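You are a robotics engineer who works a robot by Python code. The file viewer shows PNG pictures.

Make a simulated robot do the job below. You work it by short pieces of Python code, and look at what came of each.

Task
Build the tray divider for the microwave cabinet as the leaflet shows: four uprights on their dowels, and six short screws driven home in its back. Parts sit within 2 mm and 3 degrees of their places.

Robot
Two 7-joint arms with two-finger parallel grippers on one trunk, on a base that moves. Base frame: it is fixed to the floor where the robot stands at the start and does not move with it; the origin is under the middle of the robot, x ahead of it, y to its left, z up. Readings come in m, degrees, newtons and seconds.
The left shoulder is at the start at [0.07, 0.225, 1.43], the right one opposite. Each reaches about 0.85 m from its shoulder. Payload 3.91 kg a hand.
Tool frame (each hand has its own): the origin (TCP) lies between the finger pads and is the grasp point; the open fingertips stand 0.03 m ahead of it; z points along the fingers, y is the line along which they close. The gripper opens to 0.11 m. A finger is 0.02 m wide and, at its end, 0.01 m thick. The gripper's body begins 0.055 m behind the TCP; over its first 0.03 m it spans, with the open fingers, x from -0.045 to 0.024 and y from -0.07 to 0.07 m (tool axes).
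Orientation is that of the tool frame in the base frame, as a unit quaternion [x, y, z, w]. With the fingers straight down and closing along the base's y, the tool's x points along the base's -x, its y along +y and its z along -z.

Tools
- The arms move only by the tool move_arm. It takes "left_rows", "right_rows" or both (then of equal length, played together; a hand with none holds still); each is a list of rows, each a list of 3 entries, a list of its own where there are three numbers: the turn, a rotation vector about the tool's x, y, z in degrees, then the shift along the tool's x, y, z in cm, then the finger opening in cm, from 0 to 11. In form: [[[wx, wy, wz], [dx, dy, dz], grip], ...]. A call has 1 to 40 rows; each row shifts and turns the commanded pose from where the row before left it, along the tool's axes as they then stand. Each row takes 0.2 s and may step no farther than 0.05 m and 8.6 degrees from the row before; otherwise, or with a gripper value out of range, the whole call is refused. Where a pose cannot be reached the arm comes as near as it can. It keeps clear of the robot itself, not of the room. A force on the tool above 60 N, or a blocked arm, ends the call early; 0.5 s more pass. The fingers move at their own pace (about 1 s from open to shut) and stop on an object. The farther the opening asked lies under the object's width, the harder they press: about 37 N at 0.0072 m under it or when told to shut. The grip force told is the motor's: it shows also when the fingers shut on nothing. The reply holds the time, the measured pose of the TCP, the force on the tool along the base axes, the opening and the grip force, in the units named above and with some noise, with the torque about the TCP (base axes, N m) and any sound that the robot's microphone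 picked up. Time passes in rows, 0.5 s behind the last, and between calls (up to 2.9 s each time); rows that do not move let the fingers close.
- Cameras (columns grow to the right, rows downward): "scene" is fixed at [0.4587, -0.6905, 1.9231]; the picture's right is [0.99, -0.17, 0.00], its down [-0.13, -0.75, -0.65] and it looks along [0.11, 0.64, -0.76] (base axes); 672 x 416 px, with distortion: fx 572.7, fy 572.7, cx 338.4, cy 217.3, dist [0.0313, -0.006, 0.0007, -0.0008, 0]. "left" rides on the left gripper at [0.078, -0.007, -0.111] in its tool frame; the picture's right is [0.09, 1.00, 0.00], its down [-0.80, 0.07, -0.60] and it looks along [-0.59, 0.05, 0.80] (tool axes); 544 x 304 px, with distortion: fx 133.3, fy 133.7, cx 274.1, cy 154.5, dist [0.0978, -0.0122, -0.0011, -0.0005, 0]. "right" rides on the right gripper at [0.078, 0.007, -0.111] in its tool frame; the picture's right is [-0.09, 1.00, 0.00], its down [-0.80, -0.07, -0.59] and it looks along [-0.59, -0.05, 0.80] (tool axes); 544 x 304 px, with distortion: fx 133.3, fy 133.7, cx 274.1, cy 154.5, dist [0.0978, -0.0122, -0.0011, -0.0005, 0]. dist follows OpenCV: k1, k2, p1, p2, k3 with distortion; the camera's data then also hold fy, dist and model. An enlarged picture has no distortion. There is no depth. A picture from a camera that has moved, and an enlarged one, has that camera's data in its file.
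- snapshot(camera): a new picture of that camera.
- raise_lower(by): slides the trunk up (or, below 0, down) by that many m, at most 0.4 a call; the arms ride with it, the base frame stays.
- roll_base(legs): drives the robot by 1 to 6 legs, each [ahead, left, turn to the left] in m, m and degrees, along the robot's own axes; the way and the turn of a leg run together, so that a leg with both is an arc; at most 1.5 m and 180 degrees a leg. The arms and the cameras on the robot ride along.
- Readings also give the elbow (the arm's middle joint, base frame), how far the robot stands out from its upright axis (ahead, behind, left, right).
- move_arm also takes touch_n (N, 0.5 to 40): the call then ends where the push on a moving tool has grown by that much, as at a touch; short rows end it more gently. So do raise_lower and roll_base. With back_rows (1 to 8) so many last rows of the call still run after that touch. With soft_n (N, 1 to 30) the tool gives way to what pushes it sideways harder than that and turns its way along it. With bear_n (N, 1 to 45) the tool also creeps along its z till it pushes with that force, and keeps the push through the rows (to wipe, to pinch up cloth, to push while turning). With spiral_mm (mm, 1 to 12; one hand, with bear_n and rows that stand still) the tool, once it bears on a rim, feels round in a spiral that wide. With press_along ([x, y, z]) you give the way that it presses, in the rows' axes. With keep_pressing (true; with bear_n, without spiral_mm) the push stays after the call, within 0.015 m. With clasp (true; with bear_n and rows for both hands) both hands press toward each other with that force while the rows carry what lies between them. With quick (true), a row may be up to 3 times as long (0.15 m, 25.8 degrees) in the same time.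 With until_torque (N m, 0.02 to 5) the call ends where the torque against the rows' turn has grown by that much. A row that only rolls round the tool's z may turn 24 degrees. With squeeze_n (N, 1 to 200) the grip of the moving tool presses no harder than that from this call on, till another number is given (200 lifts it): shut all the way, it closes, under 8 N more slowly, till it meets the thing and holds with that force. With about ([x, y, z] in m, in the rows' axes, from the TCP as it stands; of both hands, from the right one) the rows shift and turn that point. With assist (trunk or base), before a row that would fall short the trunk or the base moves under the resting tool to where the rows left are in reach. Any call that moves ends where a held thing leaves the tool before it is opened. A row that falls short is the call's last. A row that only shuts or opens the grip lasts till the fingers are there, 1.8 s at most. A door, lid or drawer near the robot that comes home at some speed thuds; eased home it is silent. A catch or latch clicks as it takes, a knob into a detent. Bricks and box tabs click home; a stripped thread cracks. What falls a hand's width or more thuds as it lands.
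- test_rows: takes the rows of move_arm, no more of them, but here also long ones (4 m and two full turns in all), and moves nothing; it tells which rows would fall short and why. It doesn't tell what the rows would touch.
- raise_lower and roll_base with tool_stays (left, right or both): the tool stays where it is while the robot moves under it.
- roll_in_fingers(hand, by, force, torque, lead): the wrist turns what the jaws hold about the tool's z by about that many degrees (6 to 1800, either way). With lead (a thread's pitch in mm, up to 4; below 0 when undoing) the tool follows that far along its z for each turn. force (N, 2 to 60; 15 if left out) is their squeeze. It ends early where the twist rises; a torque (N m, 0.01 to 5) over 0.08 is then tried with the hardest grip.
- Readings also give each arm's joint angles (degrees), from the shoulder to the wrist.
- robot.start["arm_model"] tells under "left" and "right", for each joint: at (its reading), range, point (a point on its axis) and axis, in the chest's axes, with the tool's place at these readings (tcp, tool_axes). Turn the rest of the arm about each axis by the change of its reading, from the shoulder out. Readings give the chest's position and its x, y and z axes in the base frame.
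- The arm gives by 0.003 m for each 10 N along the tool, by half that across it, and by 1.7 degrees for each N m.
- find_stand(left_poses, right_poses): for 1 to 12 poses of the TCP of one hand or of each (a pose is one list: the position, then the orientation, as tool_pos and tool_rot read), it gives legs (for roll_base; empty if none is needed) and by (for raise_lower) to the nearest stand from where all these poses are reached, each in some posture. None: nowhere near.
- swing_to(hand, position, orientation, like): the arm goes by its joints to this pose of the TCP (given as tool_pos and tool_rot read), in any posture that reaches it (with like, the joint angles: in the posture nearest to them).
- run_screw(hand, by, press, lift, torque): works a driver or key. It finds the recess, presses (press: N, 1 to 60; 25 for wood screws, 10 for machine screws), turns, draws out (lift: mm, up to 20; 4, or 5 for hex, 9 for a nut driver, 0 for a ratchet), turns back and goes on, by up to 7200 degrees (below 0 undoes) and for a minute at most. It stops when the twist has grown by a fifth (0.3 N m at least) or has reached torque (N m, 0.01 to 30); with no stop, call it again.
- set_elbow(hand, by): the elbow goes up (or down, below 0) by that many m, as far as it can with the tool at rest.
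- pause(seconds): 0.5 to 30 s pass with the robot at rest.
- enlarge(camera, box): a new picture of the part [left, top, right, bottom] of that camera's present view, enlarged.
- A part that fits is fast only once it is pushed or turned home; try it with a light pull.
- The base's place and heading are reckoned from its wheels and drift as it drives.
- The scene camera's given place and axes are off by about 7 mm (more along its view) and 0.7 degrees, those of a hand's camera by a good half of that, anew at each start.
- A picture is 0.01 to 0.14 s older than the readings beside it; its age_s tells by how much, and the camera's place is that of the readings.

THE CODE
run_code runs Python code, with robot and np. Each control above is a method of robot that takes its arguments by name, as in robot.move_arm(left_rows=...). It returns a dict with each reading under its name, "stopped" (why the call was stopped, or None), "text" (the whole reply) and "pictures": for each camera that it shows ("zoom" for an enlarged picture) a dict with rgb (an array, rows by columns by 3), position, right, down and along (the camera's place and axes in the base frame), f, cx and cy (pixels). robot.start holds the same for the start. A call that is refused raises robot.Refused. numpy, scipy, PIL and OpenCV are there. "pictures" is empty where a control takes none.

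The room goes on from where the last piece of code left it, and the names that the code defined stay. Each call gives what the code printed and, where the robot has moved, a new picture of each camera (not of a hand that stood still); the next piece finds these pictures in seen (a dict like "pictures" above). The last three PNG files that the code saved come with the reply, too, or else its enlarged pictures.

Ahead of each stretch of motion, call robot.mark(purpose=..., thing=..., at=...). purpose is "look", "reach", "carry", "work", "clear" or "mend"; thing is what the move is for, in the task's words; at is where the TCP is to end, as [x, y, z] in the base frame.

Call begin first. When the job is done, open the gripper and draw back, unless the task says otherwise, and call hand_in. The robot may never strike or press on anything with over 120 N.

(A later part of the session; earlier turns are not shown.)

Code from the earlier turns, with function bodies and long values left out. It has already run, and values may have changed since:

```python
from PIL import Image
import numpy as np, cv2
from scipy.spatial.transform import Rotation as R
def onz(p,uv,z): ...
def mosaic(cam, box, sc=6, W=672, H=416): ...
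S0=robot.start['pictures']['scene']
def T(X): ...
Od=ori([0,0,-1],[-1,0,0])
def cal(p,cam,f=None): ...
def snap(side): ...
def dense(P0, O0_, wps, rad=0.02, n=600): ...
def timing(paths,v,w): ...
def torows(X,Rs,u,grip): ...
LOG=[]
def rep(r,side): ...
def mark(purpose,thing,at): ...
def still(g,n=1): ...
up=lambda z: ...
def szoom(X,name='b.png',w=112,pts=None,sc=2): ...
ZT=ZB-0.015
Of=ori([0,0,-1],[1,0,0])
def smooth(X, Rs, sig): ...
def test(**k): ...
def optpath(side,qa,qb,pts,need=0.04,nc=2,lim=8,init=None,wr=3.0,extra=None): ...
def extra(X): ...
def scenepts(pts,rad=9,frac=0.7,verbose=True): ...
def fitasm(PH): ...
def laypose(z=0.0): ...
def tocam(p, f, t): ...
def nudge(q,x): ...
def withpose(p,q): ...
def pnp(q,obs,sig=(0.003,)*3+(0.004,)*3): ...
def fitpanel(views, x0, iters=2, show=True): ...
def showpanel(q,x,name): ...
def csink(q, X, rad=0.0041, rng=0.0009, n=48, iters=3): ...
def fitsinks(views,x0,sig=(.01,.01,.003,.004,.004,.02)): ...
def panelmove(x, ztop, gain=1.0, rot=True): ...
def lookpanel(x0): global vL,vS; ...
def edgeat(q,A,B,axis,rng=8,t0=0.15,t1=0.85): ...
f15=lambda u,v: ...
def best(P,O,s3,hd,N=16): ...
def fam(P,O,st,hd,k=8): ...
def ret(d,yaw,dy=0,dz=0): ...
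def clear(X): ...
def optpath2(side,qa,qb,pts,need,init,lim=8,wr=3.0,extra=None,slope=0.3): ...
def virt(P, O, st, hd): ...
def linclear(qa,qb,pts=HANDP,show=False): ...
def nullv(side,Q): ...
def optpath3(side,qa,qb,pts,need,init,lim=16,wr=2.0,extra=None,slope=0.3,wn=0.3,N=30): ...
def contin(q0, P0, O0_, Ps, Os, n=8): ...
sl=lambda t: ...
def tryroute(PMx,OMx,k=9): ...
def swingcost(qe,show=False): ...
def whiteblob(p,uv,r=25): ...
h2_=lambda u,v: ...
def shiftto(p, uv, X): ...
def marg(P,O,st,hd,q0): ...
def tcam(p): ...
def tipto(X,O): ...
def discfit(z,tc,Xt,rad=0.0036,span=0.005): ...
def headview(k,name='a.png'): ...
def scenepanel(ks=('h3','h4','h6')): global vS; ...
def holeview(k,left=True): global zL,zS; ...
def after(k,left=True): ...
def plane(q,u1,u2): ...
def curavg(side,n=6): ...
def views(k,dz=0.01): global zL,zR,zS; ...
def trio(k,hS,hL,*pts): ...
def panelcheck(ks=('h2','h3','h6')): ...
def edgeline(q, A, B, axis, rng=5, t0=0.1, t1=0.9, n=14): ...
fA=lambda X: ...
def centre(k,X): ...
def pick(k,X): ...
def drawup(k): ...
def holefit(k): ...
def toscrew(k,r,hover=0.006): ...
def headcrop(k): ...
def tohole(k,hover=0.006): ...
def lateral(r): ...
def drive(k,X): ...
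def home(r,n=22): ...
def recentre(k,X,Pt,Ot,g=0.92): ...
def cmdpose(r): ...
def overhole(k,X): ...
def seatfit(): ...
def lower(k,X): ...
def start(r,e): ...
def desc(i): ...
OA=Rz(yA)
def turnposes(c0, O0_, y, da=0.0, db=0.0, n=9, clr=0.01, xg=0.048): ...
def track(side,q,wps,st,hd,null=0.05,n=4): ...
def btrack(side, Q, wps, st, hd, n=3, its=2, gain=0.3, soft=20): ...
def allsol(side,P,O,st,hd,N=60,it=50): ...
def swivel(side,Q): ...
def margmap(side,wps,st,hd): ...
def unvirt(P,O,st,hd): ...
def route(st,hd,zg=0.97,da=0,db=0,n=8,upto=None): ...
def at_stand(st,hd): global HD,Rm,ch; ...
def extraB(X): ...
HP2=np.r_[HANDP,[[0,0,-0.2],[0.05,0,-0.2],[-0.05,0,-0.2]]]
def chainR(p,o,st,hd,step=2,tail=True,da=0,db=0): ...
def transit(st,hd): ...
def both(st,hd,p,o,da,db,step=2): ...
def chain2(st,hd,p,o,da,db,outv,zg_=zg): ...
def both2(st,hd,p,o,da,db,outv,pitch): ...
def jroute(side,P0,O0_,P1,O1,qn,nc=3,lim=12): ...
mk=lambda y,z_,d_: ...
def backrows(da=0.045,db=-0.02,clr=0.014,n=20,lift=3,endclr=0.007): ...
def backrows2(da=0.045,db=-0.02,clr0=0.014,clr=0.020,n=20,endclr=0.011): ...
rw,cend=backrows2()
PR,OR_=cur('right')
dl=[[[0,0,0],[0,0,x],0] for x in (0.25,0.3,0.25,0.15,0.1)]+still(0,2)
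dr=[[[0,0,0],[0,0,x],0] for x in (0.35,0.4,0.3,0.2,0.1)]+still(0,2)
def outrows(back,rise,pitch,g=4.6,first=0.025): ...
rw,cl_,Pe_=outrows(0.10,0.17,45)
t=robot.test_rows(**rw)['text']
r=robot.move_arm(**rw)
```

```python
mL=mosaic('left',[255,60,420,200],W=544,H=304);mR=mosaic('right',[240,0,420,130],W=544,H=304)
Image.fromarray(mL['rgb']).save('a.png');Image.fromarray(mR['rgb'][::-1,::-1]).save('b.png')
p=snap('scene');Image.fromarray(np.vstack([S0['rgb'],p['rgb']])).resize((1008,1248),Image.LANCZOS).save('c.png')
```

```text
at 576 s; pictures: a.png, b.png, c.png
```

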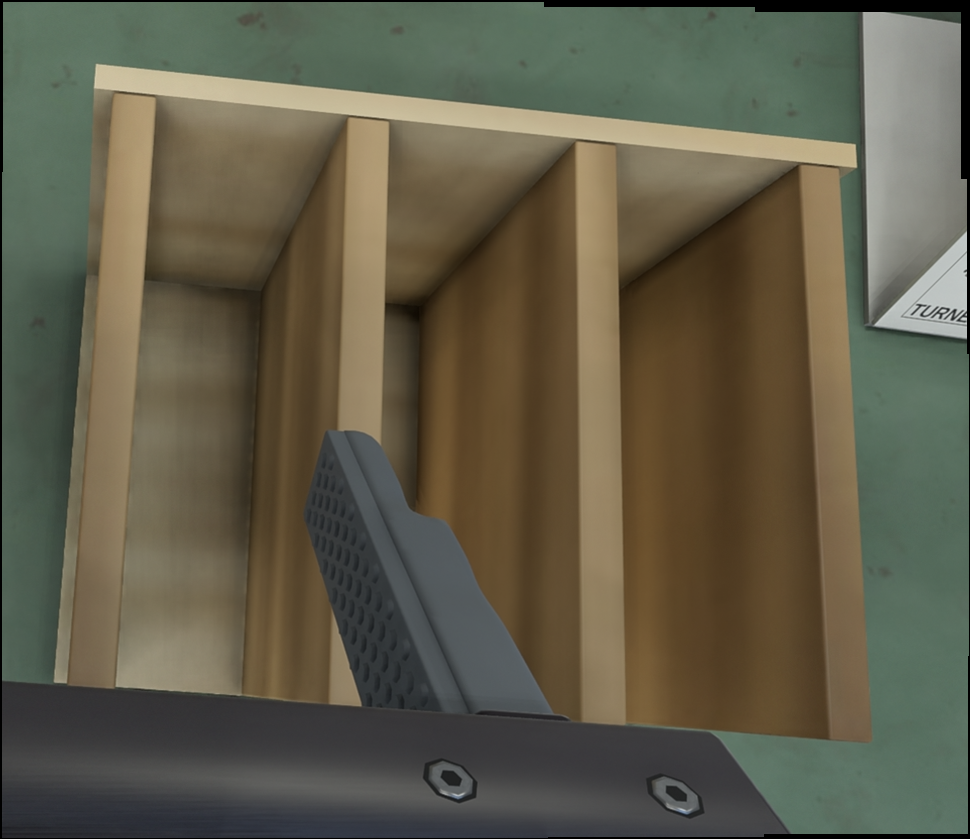

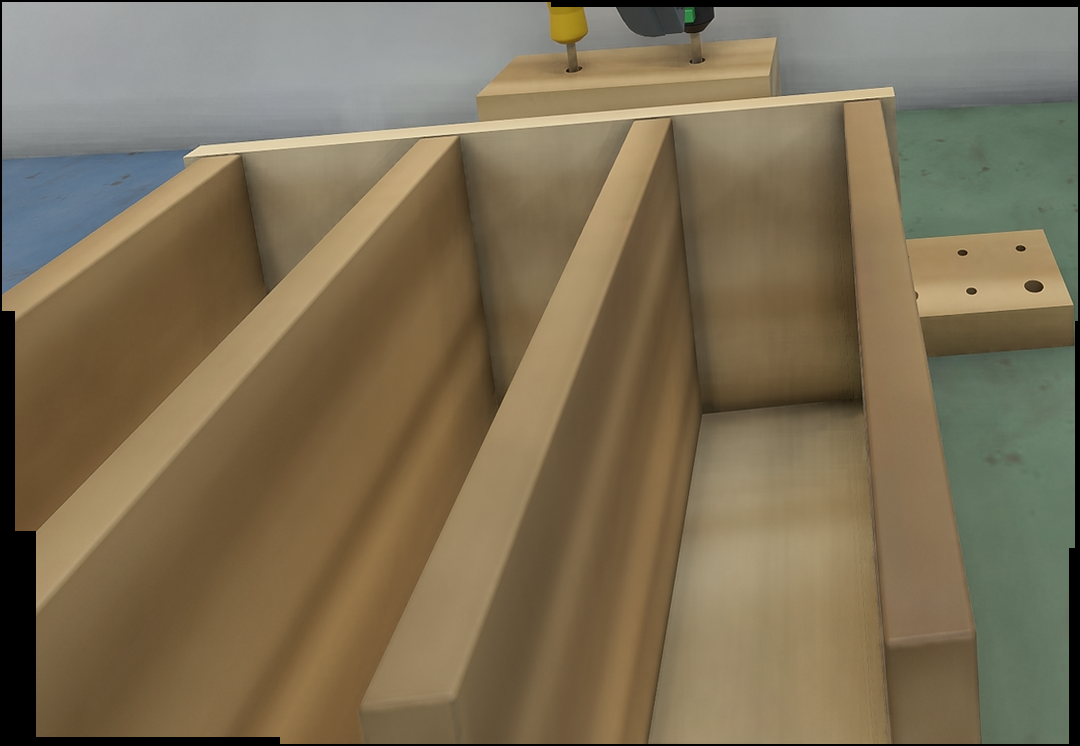

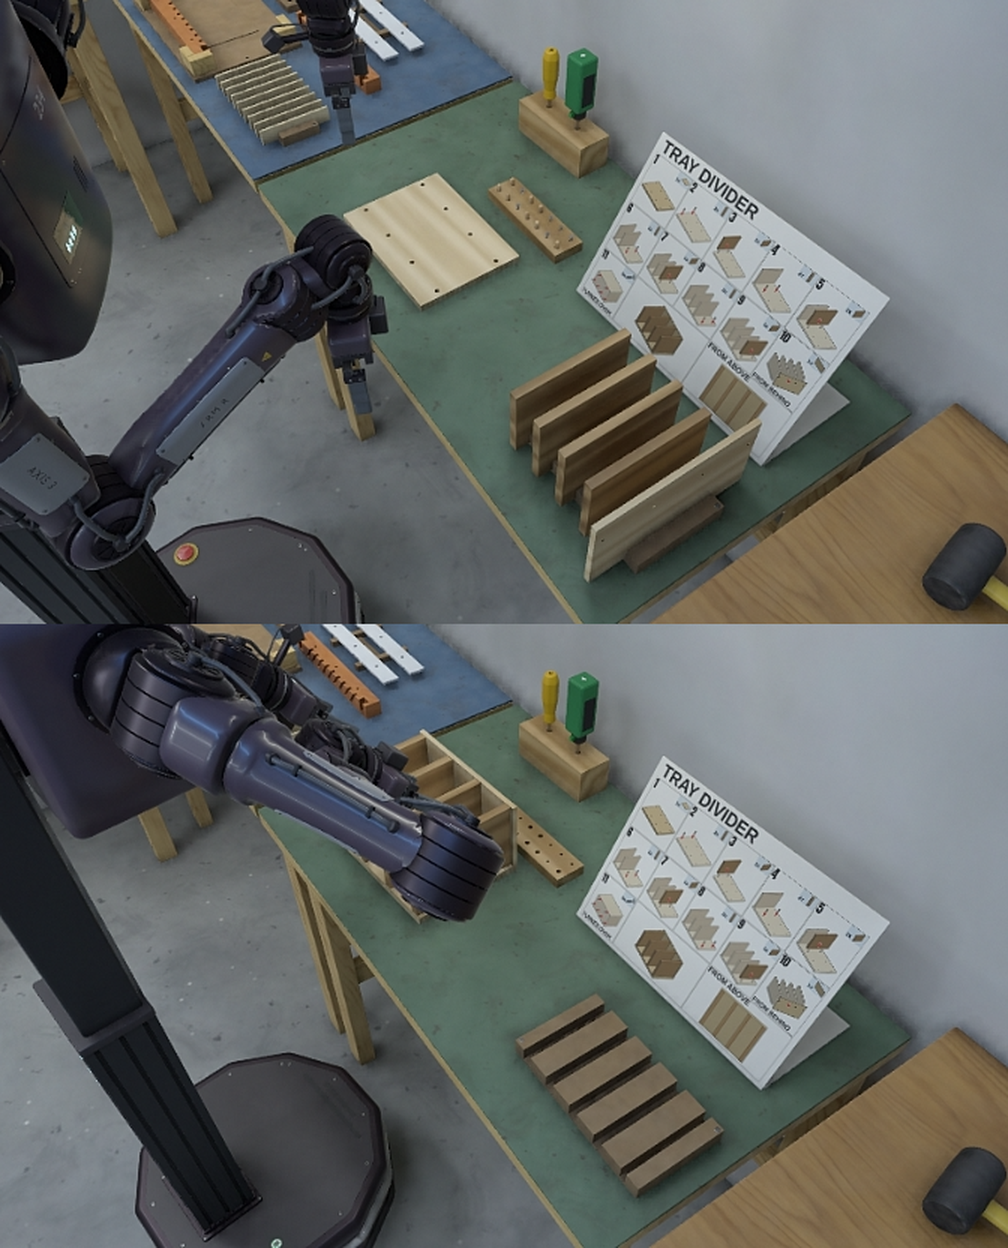

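```python
cL_=cal(mL,'left');ztop=ZT+0.145
pt_=lambda uv:T(onz(cL_,uv,ztop))
A_,B_=pt_((94,89)),pt_((857,168));ey=(A_-B_)/np.linalg.norm(A_-B_);ex_=np.cross(ey,[0,0,1]);O_=(A_+B_)/2;sc_=0.27/np.linalg.norm(A_-B_);print('panel length',np.linalg.norm(A_-B_).round(4))
for nm,(f0,f1,n0,n1) in {'u1':((113,93),(156,97),(69,680),(115,684)),'u2':((348,117),(389,121),(338,425),(382,428)),'u3':((576,141),(616,145),(581,718),(627,720)),'u4':((801,165),(839,169),(829,735),(871,738))}.items():
    F_=((pt_(f0)+pt_(f1))/2-O_)*sc_;N_=((pt_(n0)+pt_(n1))/2-O_)*sc_;d_=F_-N_
    print(nm,'y at back mm',round(F_@ey*1000,1),'angle to square',round(np.degrees(np.arctan2(d_@ey,d_@ex_)),2))
```

```text
panel length 0.2739
u1 y at back mm 121.2 angle to square -0.03
u2 y at back mm 40.7 angle to square -0.05
u3 y at back mm -39.8 angle to square -0.16
u4 y at back mm -121.3 angle to square -0.36
at 576 s; pictures: none, as the robot has not moved
```

Request:
hand_in()

```text
Handed in.
```

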